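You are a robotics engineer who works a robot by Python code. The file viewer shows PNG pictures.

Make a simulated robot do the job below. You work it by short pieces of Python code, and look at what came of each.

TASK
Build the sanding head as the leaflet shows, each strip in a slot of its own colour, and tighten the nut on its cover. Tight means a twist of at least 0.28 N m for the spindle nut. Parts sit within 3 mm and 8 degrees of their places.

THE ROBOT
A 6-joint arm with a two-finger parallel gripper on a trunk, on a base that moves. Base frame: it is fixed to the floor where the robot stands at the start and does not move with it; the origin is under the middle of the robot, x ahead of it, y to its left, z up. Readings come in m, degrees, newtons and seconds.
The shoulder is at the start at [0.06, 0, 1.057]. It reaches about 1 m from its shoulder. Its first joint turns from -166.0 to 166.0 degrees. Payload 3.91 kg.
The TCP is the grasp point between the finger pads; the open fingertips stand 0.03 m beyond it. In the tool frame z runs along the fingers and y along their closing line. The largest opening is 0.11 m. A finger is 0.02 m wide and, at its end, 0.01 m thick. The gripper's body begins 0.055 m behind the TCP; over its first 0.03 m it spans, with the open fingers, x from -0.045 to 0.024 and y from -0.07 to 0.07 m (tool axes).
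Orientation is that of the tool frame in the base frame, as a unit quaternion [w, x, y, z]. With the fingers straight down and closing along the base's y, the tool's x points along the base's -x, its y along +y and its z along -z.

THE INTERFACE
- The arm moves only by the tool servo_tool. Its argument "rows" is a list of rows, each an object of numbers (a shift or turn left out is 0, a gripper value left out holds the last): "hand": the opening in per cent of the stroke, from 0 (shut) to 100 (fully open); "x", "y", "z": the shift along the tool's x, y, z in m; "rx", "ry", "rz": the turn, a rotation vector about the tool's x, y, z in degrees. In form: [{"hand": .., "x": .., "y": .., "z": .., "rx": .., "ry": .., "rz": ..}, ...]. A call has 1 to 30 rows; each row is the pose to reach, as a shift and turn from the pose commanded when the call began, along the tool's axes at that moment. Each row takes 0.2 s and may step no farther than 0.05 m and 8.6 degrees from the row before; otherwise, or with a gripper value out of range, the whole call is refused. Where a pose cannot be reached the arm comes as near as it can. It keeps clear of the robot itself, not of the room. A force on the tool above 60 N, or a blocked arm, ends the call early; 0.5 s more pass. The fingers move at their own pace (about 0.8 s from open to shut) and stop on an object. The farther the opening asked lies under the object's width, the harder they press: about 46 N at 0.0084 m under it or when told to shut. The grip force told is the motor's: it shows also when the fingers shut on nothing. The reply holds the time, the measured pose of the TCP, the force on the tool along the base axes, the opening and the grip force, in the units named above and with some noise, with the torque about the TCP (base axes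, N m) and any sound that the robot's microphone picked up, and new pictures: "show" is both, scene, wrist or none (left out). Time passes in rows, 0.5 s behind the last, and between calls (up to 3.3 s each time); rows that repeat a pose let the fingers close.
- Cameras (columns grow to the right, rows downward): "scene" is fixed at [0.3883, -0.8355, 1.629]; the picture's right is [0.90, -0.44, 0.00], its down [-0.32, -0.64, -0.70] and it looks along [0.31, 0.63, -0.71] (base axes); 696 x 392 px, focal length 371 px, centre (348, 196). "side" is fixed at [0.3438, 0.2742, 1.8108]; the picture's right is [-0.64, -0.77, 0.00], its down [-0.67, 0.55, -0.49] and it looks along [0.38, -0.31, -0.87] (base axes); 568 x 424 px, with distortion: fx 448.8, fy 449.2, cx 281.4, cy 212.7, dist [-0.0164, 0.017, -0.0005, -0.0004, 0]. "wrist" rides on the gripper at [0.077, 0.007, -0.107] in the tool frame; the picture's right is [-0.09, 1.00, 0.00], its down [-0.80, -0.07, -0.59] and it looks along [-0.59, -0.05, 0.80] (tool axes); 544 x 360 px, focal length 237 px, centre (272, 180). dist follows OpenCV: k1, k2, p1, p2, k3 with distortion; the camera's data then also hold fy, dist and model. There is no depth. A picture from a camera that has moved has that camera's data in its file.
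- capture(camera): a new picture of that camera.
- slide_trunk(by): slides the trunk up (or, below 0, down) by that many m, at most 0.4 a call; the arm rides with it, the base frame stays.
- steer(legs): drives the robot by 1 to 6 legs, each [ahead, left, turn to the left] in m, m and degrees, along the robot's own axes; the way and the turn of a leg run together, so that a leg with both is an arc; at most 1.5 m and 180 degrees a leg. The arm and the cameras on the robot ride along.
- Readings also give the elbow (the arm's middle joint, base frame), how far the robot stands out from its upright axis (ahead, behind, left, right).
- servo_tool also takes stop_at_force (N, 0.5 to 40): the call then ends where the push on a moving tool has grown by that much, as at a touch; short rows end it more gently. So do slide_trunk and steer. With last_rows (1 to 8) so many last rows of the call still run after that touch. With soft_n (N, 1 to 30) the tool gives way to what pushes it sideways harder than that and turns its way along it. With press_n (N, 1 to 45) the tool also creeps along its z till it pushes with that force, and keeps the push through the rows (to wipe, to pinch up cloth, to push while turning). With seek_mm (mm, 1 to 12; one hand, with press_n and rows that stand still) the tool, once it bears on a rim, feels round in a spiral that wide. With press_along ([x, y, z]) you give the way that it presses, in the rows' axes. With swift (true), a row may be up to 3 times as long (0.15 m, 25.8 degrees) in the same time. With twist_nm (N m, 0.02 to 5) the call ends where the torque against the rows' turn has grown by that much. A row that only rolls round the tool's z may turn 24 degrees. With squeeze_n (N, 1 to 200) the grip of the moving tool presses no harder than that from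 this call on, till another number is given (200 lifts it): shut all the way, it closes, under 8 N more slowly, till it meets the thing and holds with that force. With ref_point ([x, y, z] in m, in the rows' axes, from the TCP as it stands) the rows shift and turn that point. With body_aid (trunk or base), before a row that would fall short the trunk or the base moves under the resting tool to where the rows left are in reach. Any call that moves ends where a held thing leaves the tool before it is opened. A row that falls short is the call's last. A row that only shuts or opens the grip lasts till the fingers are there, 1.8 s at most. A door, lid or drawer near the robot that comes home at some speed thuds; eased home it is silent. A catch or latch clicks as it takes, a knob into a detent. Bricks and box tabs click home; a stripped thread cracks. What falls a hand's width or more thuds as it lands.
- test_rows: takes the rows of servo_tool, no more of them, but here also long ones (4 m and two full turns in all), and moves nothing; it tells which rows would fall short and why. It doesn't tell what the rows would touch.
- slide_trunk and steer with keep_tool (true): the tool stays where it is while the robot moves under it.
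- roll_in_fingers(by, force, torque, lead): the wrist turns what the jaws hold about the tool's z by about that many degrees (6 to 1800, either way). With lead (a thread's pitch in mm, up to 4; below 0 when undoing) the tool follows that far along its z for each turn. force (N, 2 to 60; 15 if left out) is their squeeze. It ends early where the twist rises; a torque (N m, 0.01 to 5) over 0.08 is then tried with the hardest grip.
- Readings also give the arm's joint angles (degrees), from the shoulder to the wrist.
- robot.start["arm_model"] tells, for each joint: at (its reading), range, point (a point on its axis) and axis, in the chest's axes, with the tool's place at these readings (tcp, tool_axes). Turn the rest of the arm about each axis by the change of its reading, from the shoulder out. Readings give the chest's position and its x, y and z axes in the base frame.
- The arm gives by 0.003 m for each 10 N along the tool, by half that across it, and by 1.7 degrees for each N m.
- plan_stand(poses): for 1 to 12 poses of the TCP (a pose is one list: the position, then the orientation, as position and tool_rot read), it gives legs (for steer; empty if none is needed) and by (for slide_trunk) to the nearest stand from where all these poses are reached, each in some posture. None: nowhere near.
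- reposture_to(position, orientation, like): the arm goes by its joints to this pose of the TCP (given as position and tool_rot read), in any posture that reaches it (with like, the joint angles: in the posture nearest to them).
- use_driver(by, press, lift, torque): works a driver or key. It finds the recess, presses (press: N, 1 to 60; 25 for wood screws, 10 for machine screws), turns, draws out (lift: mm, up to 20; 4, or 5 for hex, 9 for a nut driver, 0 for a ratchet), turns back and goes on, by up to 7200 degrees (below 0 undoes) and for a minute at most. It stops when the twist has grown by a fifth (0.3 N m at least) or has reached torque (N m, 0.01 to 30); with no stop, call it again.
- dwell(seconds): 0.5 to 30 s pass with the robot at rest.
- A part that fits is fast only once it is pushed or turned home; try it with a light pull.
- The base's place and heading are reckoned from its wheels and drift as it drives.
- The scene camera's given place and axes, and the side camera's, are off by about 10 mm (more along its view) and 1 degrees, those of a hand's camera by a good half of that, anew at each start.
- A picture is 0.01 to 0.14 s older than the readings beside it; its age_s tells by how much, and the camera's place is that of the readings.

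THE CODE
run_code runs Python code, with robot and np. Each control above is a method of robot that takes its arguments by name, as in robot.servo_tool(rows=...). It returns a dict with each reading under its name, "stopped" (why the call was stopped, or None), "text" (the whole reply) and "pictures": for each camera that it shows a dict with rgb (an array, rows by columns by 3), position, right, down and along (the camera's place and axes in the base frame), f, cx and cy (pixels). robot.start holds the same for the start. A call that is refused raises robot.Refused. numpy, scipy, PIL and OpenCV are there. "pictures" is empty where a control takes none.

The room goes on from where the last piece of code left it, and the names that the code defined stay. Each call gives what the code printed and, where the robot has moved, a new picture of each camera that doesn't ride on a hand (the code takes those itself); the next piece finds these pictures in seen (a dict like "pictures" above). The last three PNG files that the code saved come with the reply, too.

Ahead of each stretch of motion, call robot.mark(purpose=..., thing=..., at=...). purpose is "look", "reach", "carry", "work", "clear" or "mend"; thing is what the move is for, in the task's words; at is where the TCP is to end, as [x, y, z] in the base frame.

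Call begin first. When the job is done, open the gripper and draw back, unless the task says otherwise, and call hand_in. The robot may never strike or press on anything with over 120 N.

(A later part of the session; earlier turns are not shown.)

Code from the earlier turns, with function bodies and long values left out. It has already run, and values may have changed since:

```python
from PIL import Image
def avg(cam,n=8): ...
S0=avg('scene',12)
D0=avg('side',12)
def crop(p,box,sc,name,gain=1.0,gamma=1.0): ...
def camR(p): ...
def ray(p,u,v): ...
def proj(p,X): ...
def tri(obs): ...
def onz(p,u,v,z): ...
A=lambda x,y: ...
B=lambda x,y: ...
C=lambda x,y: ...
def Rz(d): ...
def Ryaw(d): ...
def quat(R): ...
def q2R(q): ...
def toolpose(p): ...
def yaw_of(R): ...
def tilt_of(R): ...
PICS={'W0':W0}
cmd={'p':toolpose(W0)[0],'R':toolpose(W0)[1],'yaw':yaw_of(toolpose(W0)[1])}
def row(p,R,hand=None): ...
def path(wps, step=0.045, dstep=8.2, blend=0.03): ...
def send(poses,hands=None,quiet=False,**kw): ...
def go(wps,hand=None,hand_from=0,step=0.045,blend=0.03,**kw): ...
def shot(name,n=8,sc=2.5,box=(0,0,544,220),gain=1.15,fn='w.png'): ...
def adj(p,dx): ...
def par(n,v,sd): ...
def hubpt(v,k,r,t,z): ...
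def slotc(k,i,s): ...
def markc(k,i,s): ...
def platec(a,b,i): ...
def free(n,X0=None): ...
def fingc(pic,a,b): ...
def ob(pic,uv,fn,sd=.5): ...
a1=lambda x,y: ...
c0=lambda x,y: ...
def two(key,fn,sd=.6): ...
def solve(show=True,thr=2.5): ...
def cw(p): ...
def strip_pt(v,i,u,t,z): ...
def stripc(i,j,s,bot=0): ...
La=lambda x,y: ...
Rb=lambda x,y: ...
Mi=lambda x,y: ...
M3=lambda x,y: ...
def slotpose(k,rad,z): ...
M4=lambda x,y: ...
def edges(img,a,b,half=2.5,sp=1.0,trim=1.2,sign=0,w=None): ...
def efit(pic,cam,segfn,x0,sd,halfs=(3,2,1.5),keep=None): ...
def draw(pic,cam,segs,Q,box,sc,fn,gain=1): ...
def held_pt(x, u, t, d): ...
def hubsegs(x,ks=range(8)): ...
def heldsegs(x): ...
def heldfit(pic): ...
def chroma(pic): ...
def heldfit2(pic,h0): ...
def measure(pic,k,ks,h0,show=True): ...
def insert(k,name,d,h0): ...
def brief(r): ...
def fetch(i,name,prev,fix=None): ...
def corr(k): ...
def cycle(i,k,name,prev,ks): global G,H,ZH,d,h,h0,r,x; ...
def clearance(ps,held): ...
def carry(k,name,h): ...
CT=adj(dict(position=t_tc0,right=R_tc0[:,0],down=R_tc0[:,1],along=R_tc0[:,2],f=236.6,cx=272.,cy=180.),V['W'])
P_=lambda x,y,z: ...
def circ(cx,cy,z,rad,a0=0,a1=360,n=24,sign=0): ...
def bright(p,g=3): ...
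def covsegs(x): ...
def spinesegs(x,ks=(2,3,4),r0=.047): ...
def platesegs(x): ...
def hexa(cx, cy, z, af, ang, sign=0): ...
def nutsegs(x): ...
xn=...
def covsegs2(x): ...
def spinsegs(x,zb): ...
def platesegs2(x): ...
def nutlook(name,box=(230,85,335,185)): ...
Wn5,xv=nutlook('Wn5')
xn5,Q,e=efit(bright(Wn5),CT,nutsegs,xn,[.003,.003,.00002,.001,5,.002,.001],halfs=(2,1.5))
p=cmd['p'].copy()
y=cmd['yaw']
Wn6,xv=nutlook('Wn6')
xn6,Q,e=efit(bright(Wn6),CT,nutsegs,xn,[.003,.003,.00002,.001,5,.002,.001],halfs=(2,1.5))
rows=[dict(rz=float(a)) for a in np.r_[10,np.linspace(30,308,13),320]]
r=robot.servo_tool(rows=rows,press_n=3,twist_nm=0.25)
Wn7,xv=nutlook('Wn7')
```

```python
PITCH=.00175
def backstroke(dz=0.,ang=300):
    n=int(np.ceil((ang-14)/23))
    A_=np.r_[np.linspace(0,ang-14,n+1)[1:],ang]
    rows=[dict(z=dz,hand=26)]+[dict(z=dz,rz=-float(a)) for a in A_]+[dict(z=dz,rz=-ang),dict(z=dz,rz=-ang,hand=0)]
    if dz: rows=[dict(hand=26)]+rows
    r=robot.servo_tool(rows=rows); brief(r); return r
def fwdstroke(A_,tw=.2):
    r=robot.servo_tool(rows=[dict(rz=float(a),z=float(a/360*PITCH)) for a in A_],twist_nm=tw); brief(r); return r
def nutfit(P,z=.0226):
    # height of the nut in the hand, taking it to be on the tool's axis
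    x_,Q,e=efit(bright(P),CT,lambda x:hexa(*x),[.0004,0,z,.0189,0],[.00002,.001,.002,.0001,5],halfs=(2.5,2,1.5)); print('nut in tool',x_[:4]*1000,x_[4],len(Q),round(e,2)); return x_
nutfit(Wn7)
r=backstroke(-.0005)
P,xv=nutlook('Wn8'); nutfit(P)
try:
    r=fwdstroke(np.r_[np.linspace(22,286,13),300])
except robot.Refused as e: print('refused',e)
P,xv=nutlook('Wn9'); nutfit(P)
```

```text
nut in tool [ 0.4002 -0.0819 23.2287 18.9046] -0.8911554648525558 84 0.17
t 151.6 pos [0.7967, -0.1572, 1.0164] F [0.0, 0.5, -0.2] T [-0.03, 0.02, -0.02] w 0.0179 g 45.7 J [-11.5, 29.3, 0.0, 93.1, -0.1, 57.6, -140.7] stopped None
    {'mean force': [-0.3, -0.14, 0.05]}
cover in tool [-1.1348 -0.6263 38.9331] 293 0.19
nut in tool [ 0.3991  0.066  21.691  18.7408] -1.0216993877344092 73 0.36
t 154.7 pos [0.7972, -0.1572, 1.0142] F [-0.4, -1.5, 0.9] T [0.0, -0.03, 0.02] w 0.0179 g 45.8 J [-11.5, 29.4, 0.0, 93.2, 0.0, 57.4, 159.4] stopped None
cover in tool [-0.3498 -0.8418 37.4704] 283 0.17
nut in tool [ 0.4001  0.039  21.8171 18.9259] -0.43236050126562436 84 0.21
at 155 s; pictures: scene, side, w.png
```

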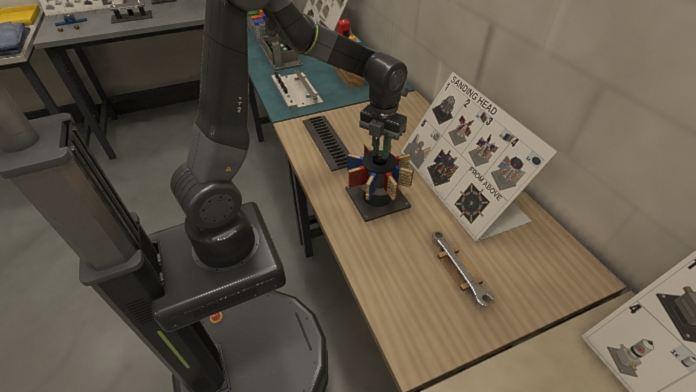

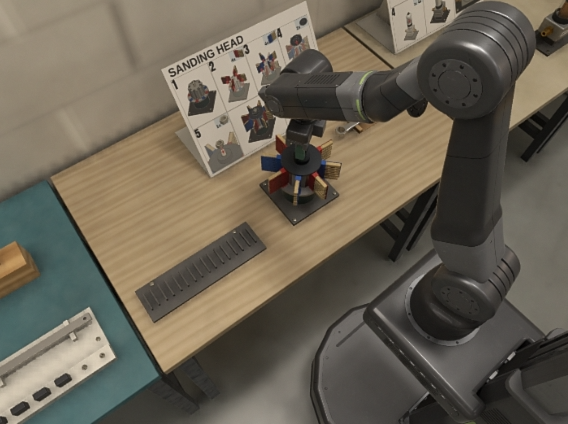

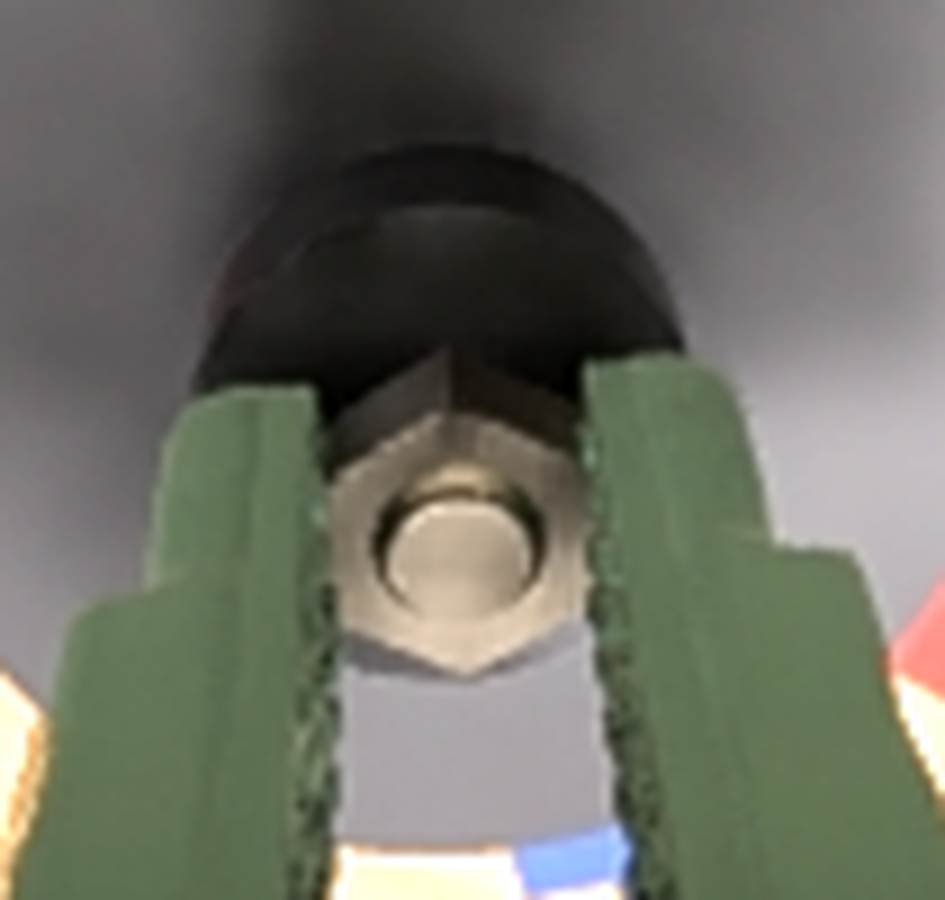

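```python
for i in range(3):
    r=backstroke(-.001 if i==0 else 0)
    assert r['stopped'] is None and r['gripper_width']<.0185
    P,xv=nutlook(f'Wb{i}')
    r=fwdstroke(np.r_[np.linspace(22,286,13),300])
    P,xv=nutlook(f'Wf{i}'); x_=nutfit(P); print('gap',(xv[2]-x_[2]-.0098)*1000)
    if r['stopped'] or abs(r['wrist_force'][2])>5: break
```

```text
t 159.5 pos [0.7963, -0.1566, 1.0151] F [-0.7, -0.6, -0.1] T [-0.02, -0.02, -0.01] w 0.0179 g 46.3 J [-11.6, 29.3, 0.0, 93.3, -0.3, 57.3, -140.4] stopped None
    {'mean force': [-0.21, -0.42, -0.04]}
cover in tool [-1.0243 -0.6237 38.5113] 298 0.19
t 162.7 pos [0.7972, -0.1563, 1.0131] F [0.8, -0.6, -0.2] T [-0.14, 0.09, -0.01] w 0.0179 g 45.8 J [-11.5, 29.5, 0.0, 93.2, 0.0, 57.3, 159.3] stopped None
cover in tool [-0.1869 -0.8526 37.2003] 279 0.2
nut in tool [ 0.3998 -0.0485 23.1443 18.8705] -0.9716560637928591 84 0.28
gap 4.256050595244729
t 167.2 pos [0.7971, -0.1562, 1.0133] F [-1.0, -0.9, 0.0] T [-0.02, 0.05, 0.02] w 0.0179 g 46.0 J [-11.5, 29.5, 0.0, 93.1, 0.0, 57.6, -140.4] stopped None
    {'mean force': [-0.25, -0.44, 0.09]}
cover in tool [-0.7955 -0.6402 37.3552] 298 0.27
t 170.4 pos [0.795, -0.1573, 1.0134] F [-1.2, -2.6, 0.2] T [0.01, 0.03, 0.01] w 0.0179 g 46.3 J [-11.5, 29.6, 0.0, 93.3, -0.1, 57.2, 159.6] stopped None
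cover in tool [ 0.0431 -0.8428 35.7768] 280 0.22
nut in tool [ 0.4005  0.1646 23.5923 18.9333] 1.5280933383699622 81 0.29
gap 2.3845266553546676
t 174.8 pos [0.7947, -0.1569, 1.0131] F [-1.0, -2.5, 0.4] T [-0.06, 0.01, 0.01] w 0.0179 g 45.9 J [-11.6, 29.5, 0.0, 93.5, -0.3, 56.9, -140.5] stopped None
    {'mean force': [-0.16, -0.52, 0.01]}
cover in tool [-0.5843 -0.61   35.4969] 300 0.18
t 177.6 pos [0.7963, -0.157, 1.0108] F [-1.4, 0.3, -0.8] T [0.0, 0.01, -0.11] w 0.0183 g 46.4 J [-11.6, 29.8, 0.0, 93.3, -0.2, 57.1, 87.3] stopped stopped in row 12: the torque grew by the amount asked; the commanded pose is now the measured one
cover in tool [-0.0898 -0.259  34.6231] 295 0.2
nut in tool [ 0.3995 -0.0761 22.0395 18.8533] 1.0364222135750067 84 0.16
gap 2.783593633976369
at 178 s; pictures: scene, side, w.png
```

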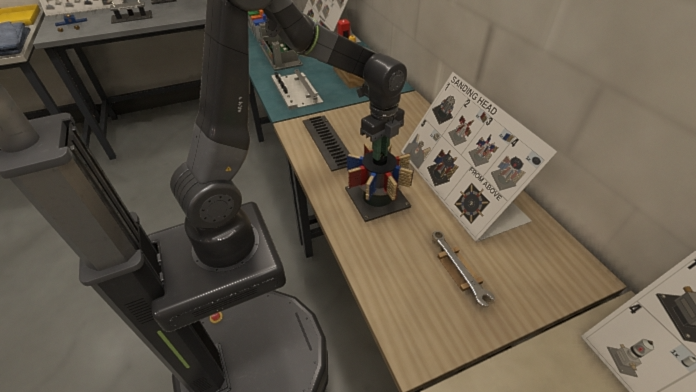

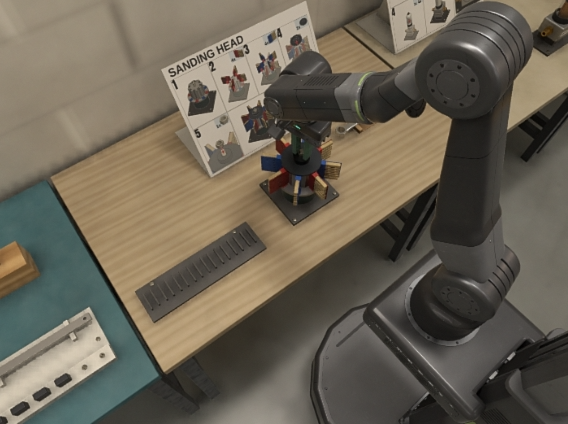

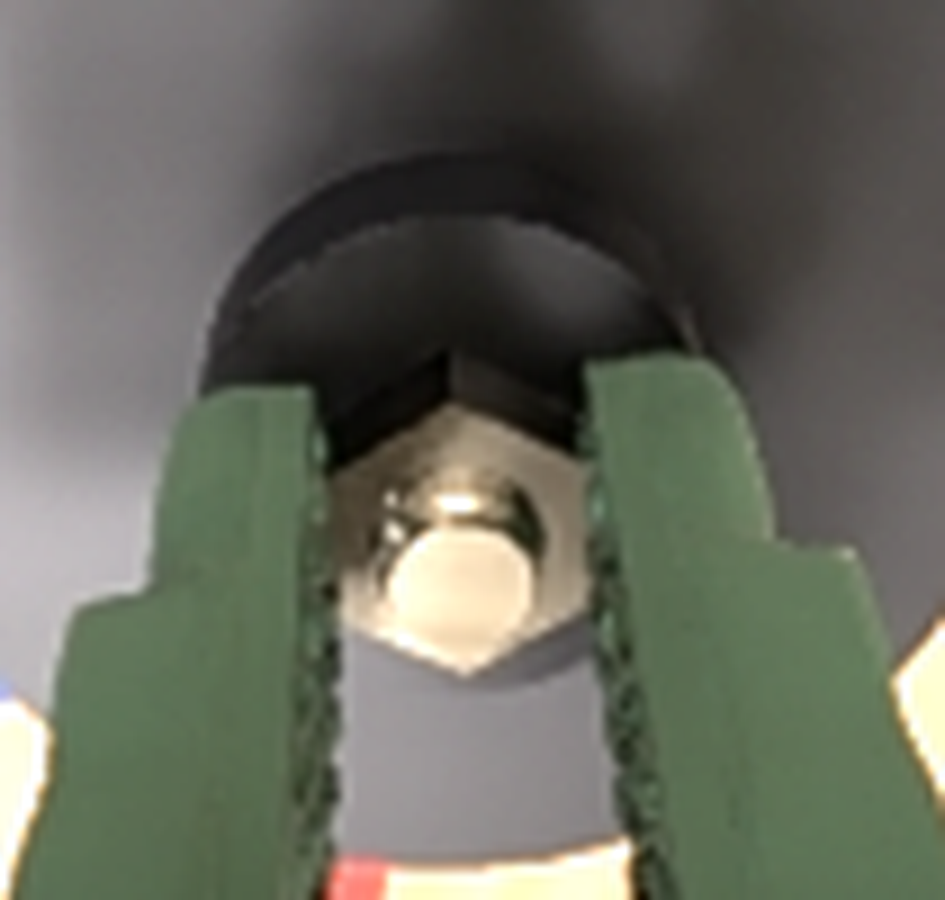

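```python
print(r['text'])
robot.mark(purpose='work',thing='spindle nut',at=[0.796,-0.1565,1.011])
r=robot.servo_tool(rows=[dict(rz=float(a)) for a in (1,2,3,4,5)],twist_nm=0.6); print(r['text'])
P,xv=nutlook('Wt1'); x_=nutfit(P); print(yaw_of(toolpose(P)[1]),yaw_of(toolpose(PICS['Wf2'])[1]))
```

```text
t: 177.6
position: [0.7963, -0.157, 1.0108]
tool_rot: [0.0, 0.614, 0.79, -0.002]
wrist_force: [-1.4, 0.3, -0.8]
torque: [0.0, 0.01, -0.11]
gripper_width: 0.0183
grip_force: 46.4
joint angles: [-11.6, 29.8, 0.0, 93.3, -0.2, 57.1, 87.3]
elbow: [0.5129, -0.148, 1.4515]
joints allow a turn about the tool's z of: [80.0, -260.0]
trunk travel left (down, up): [-0.472, 0.068]
robot x, y, heading: [0.2911, -0.1847, -0.1]
stands out: [0.57, 0.28, 0.28, 0.28]
chest position: [0.2869, -0.1801, 1.0572]
chest axes: [[1.0, -0.0017, -0.0009], [0.0017, 1.0, -0.0002], [0.0009, 0.0002, 1.0]]
stopped in row 12: the torque grew by the amount asked; the commanded pose is now the measured one
t: 179.6
position: [0.7964, -0.1574, 1.0107]
tool_rot: [-0.002, 0.643, 0.766, -0.001]
wrist_force: [-1.8, 2.2, 1.5]
torque: [0.03, -0.06, 0.45]
gripper_width: 0.0181
grip_force: 46.2
joint angles: [-11.4, 29.8, 0.0, 93.2, 0.1, 57.2, 91.2]
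elbow: [0.5164, -0.1456, 1.4564]
joints allow a turn about the tool's z of: [80.0, -260.0]
trunk travel left (down, up): [-0.472, 0.068]
robot x, y, heading: [0.2911, -0.1848, -0.1]
stands out: [0.569, 0.28, 0.28, 0.28]
chest position: [0.2867, -0.1799, 1.0572]
chest axes: [[1.0, -0.0017, -0.0007], [0.0017, 1.0, -0.0004], [0.0007, 0.0004, 1.0]]
cover in tool [ 0.0353 -0.2942 34.6428] 296 0.18
nut in tool [ 0.4     0.0424 22.527  18.9005] -0.9771948119410266 84 0.18
-79.95304061393784 -75.77931698548467
at 180 s; pictures: scene, side, w.png
```

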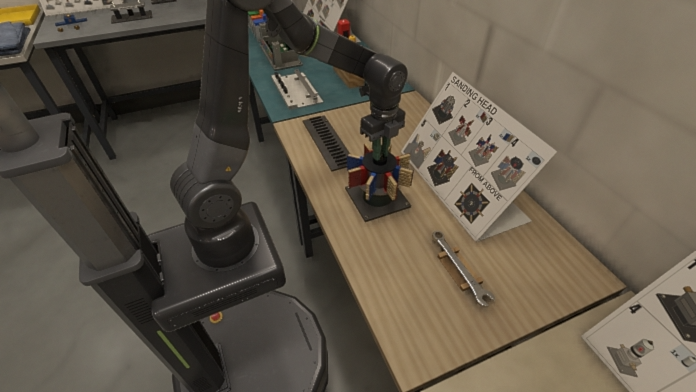

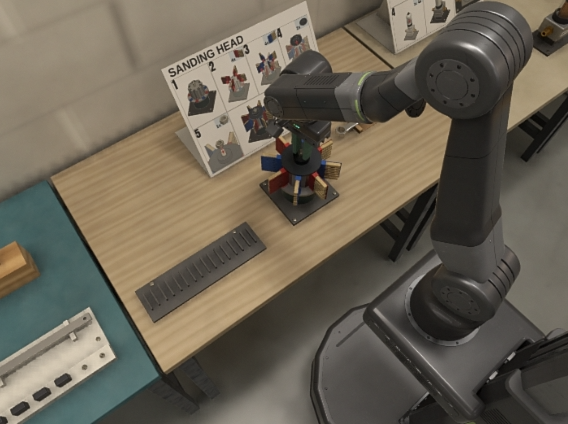

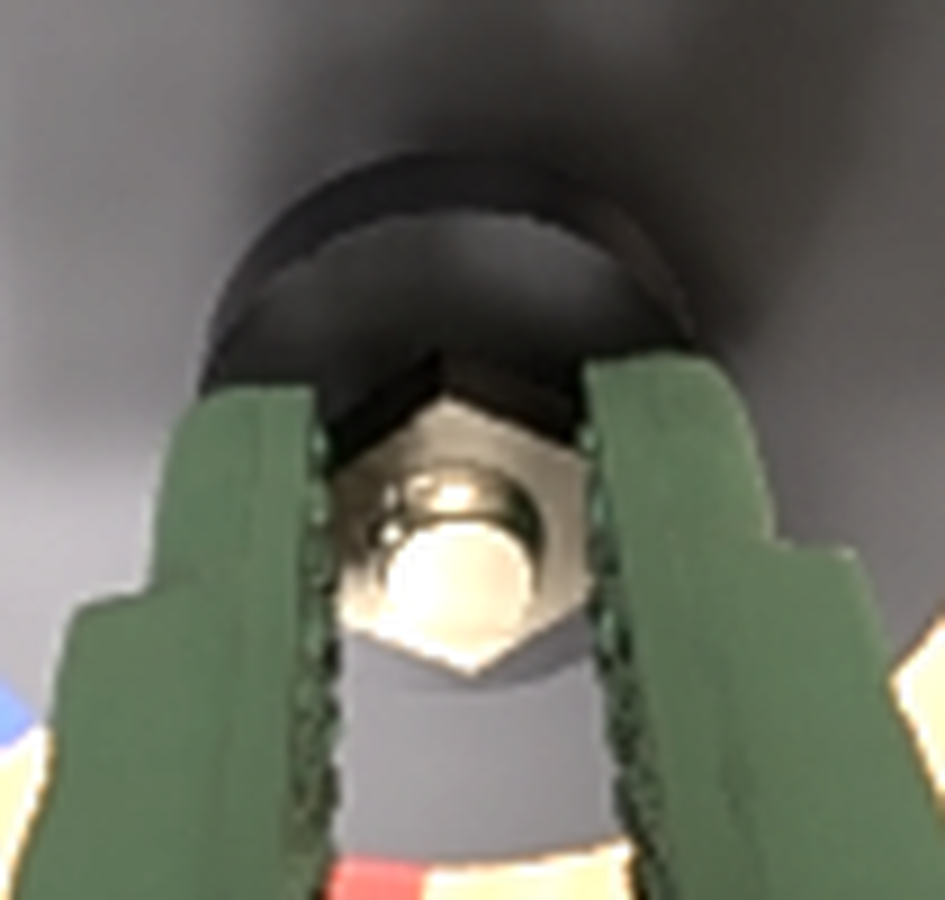

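```python
tp,tR=toolpose(P); cmd.update(p=tp,yaw=yaw_of(tR)-.8); cmd['R']=Ryaw(cmd['yaw']); y=cmd['yaw']
robot.mark(purpose='clear',thing='spindle nut',at=[float(tp[0]),float(tp[1]),1.15])
ps=[(*tp,y)]+list(path([(tp[0],tp[1],1.15,y)]))
r=send(ps,[40]+[100]*(len(ps)-1)); print(r['text'])
F=shot('WF',box=(150,0,420,170),sc=5,gain=1.5)
SF=avg('scene',12); DF=avg('side',12)
crop(SF,(335,125,425,225),11,'a.png',1.5); crop(DF,(250,120,355,230),10,'b.png',1.4)
```

```text
t 181.7 pos [0.7954, -0.1557, 1.1506] F [0.6, 0.3, -0.3] T [0.0, -0.01, 0.01] w 0.1103 g 0.1 J [-11.7, 20.2, 0.0, 81.5, -0.2, 78.2, 92.5] stopped None
   cmd [ 0.7945 -0.1567  1.15  ] -80.75 cam-based [ 0.7943 -0.1557  1.1499] -80.89 [ 0.098  -0.2804]
t: 181.7
position: [0.7954, -0.1557, 1.1506]
tool_rot: [0.002, 0.649, 0.761, -0.001]
wrist_force: [0.6, 0.3, -0.3]
torque: [0.0, -0.01, 0.01]
gripper_width: 0.1103
grip_force: 0.1
joint angles: [-11.7, 20.2, 0.0, 81.5, -0.2, 78.2, 92.5]
elbow: [0.4456, -0.1603, 1.4785]
joints allow a turn about the tool's z of: [80.0, -260.0]
trunk travel left (down, up): [-0.472, 0.068]
robot x, y, heading: [0.2911, -0.1848, -0.1]
stands out: [0.58, 0.28, 0.28, 0.28]
chest position: [0.2868, -0.1802, 1.0572]
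chest axes: [[1.0, -0.0017, -0.0008], [0.0017, 1.0, -0.0002], [0.0008, 0.0002, 1.0]]
at 182 s; pictures: scene, side, w.png, a.png, b.png
```

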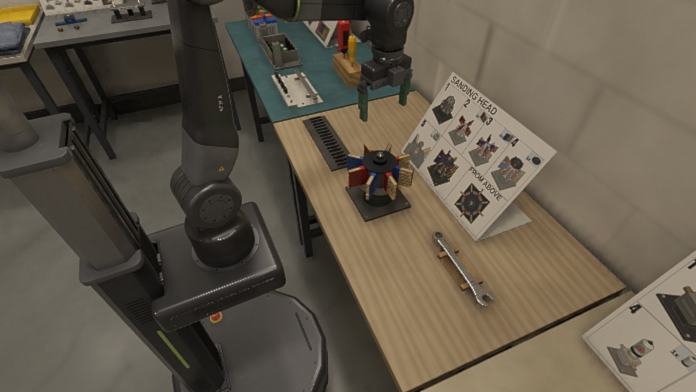

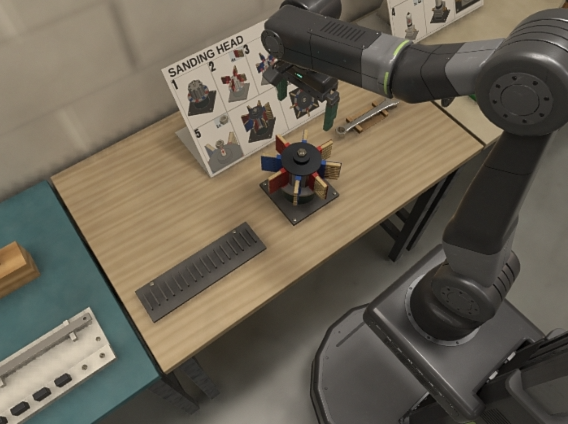

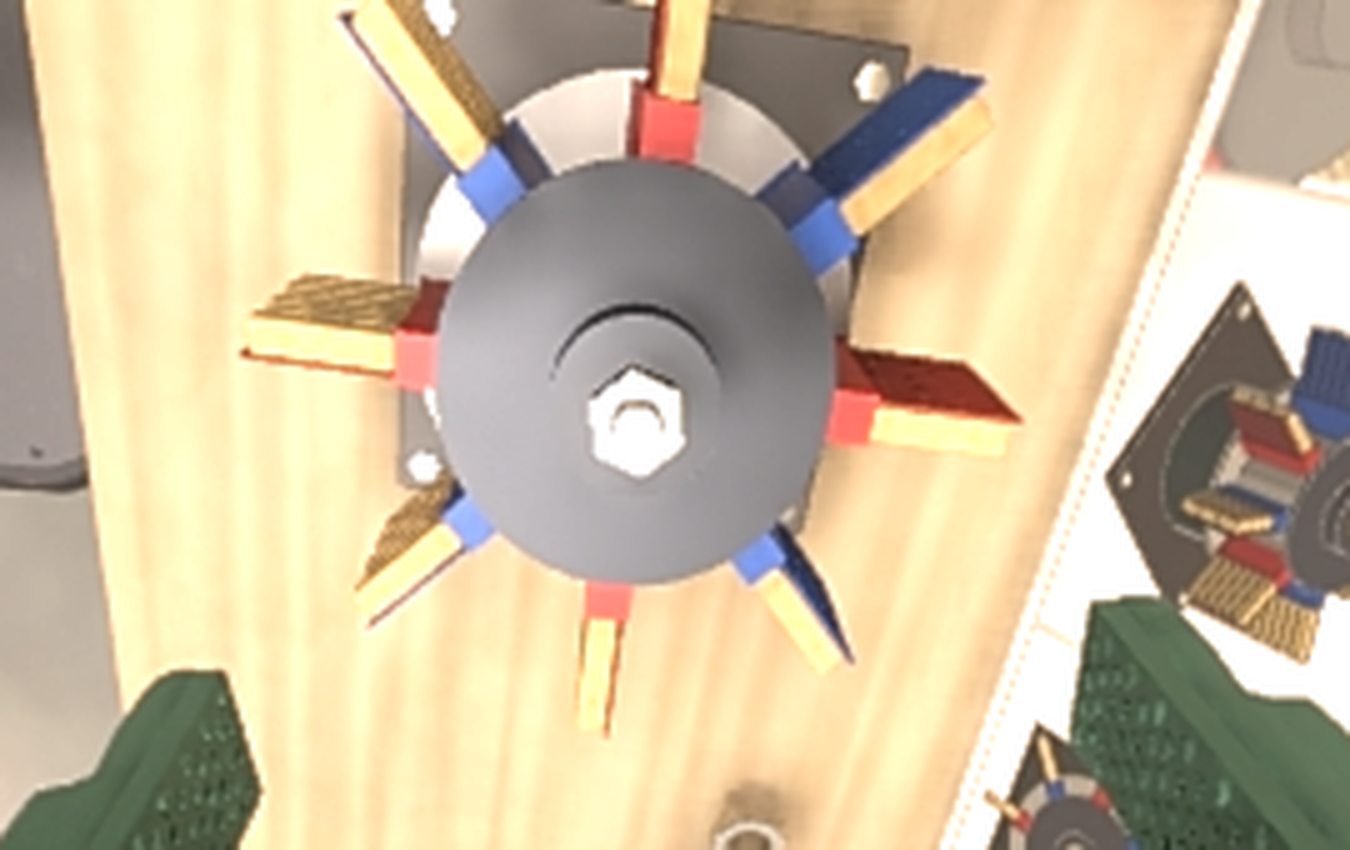

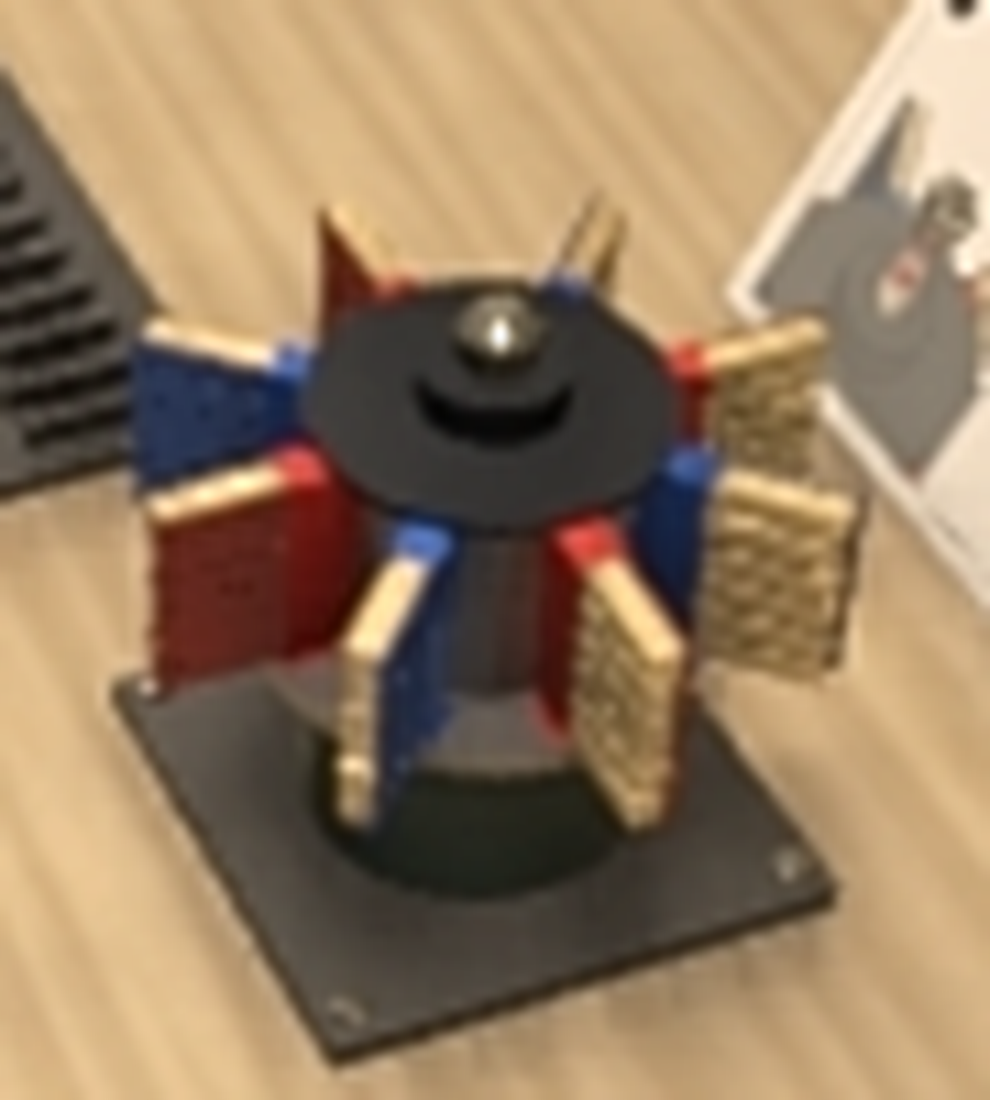

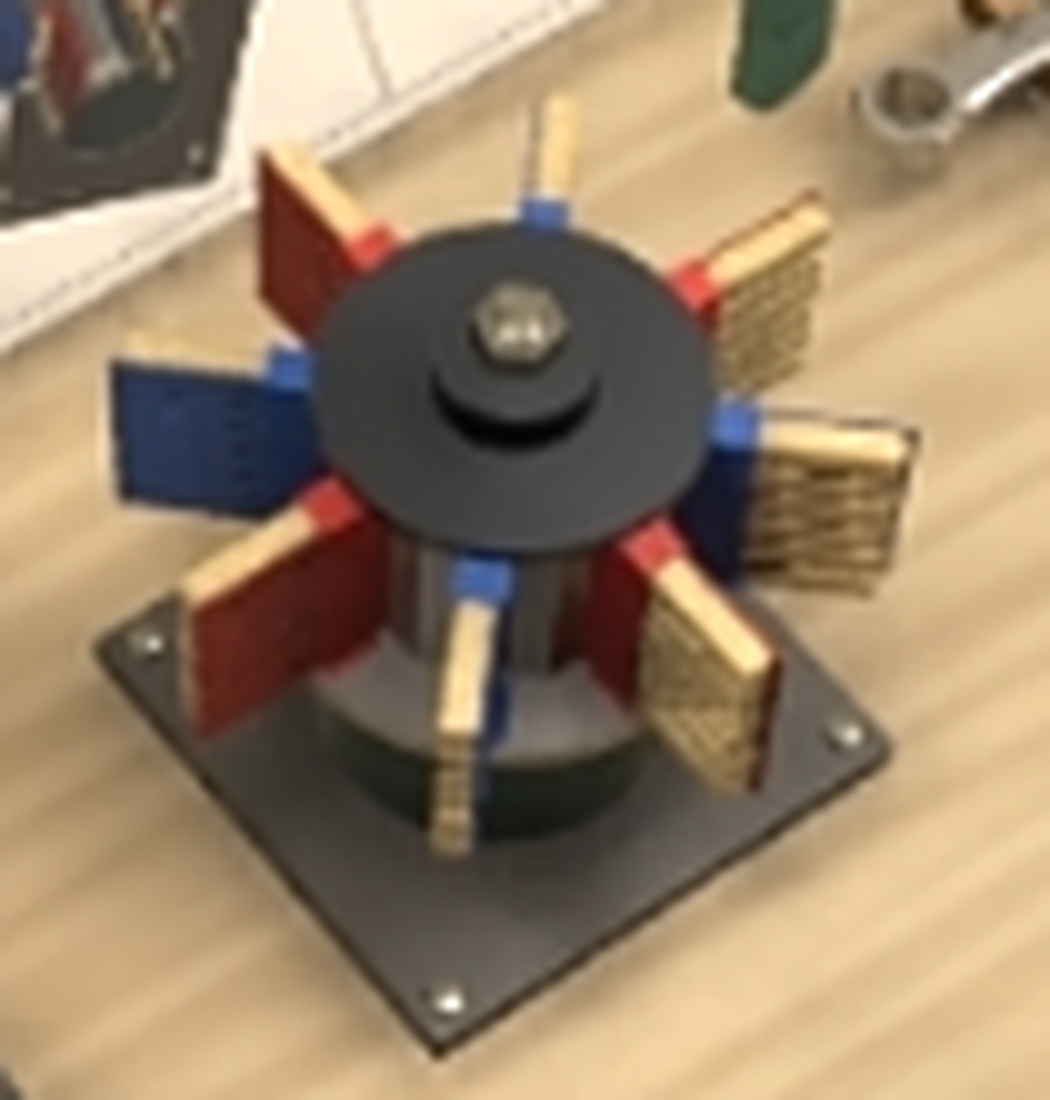

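```python
rel=[]
for nm in('Wt1','WF'):
    P=PICS[nm]; zc=toolpose(P)[0][2]-.9765
    xv,Q,e=efit(bright(P),CT,covsegs2,[0,0,zc],[.003,.003,.003],halfs=(4,3,2,1.5)); o=[]
    for hgt in(.008,.013):
        x_,Q,e2=efit(bright(P,2),CT,lambda x:hexa(*x),[xv[0]-.001,xv[1],xv[2]-hgt,.0189,0],[.003,.002,.00001,.001,5],halfs=(3,2,1.5)); o.append((x_[0]-xv[0])*1000)
    rel.append(o); print(nm,xv*1000,o,round(e,2),round(e2,2),'nut angle',x_[4])
dd=np.subtract(*rel); print('nut top above boss, mm:',8+5*dd[0]/(dd[0]-dd[1]),'(nut is about 9.8 high)')
def diff(a,b):
    a=a['rgb'].astype(float); b=b['rgb'].astype(float); b*=np.median(a/(b+1e-3)); return np.clip(abs(a-b)*3,0,255).astype(np.uint8)
im=Image.new('RGB',(696+568,424)); im.paste(Image.fromarray(diff(S0,SF)),(0,0)); im.paste(Image.fromarray(diff(D0,DF)),(696,0)); im.save('a.png')
```

```text
Wt1 [ 0.0353 -0.2942 34.6428] [np.float64(-1.867799719093601), np.float64(0.8440138560703184)] 0.18 0.18 nut angle -0.9920146344164923
WF [  0.5931  -0.6747 173.7994] [np.float64(-1.4095437180313906), np.float64(-0.07202789271457079)] 0.17 0.1 nut angle -1.3964964019009334
nut top above boss, mm: 9.667236961980016 (nut is about 9.8 high)
at 182 s; pictures: a.png
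```

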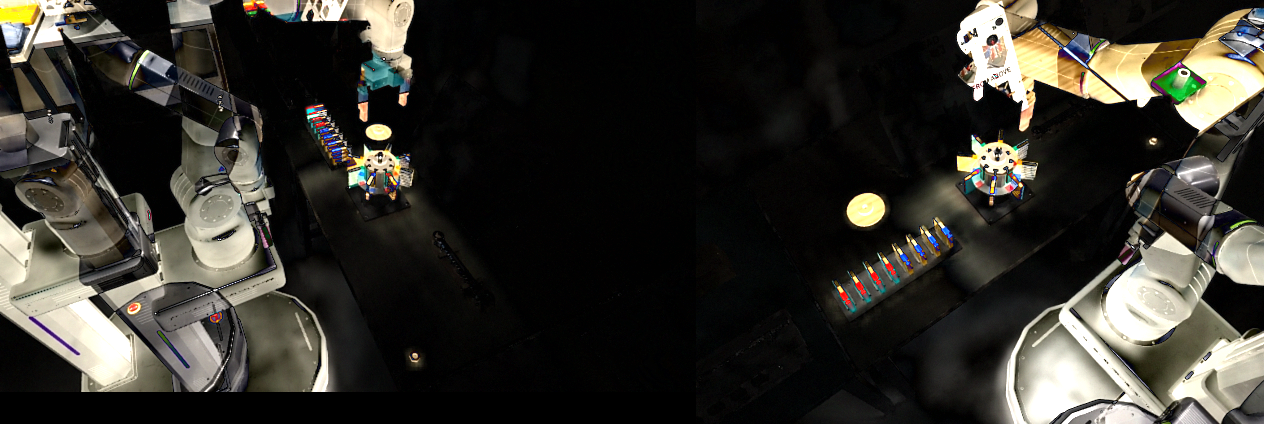

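Request:
hand_in()

```text
Handed in.
```

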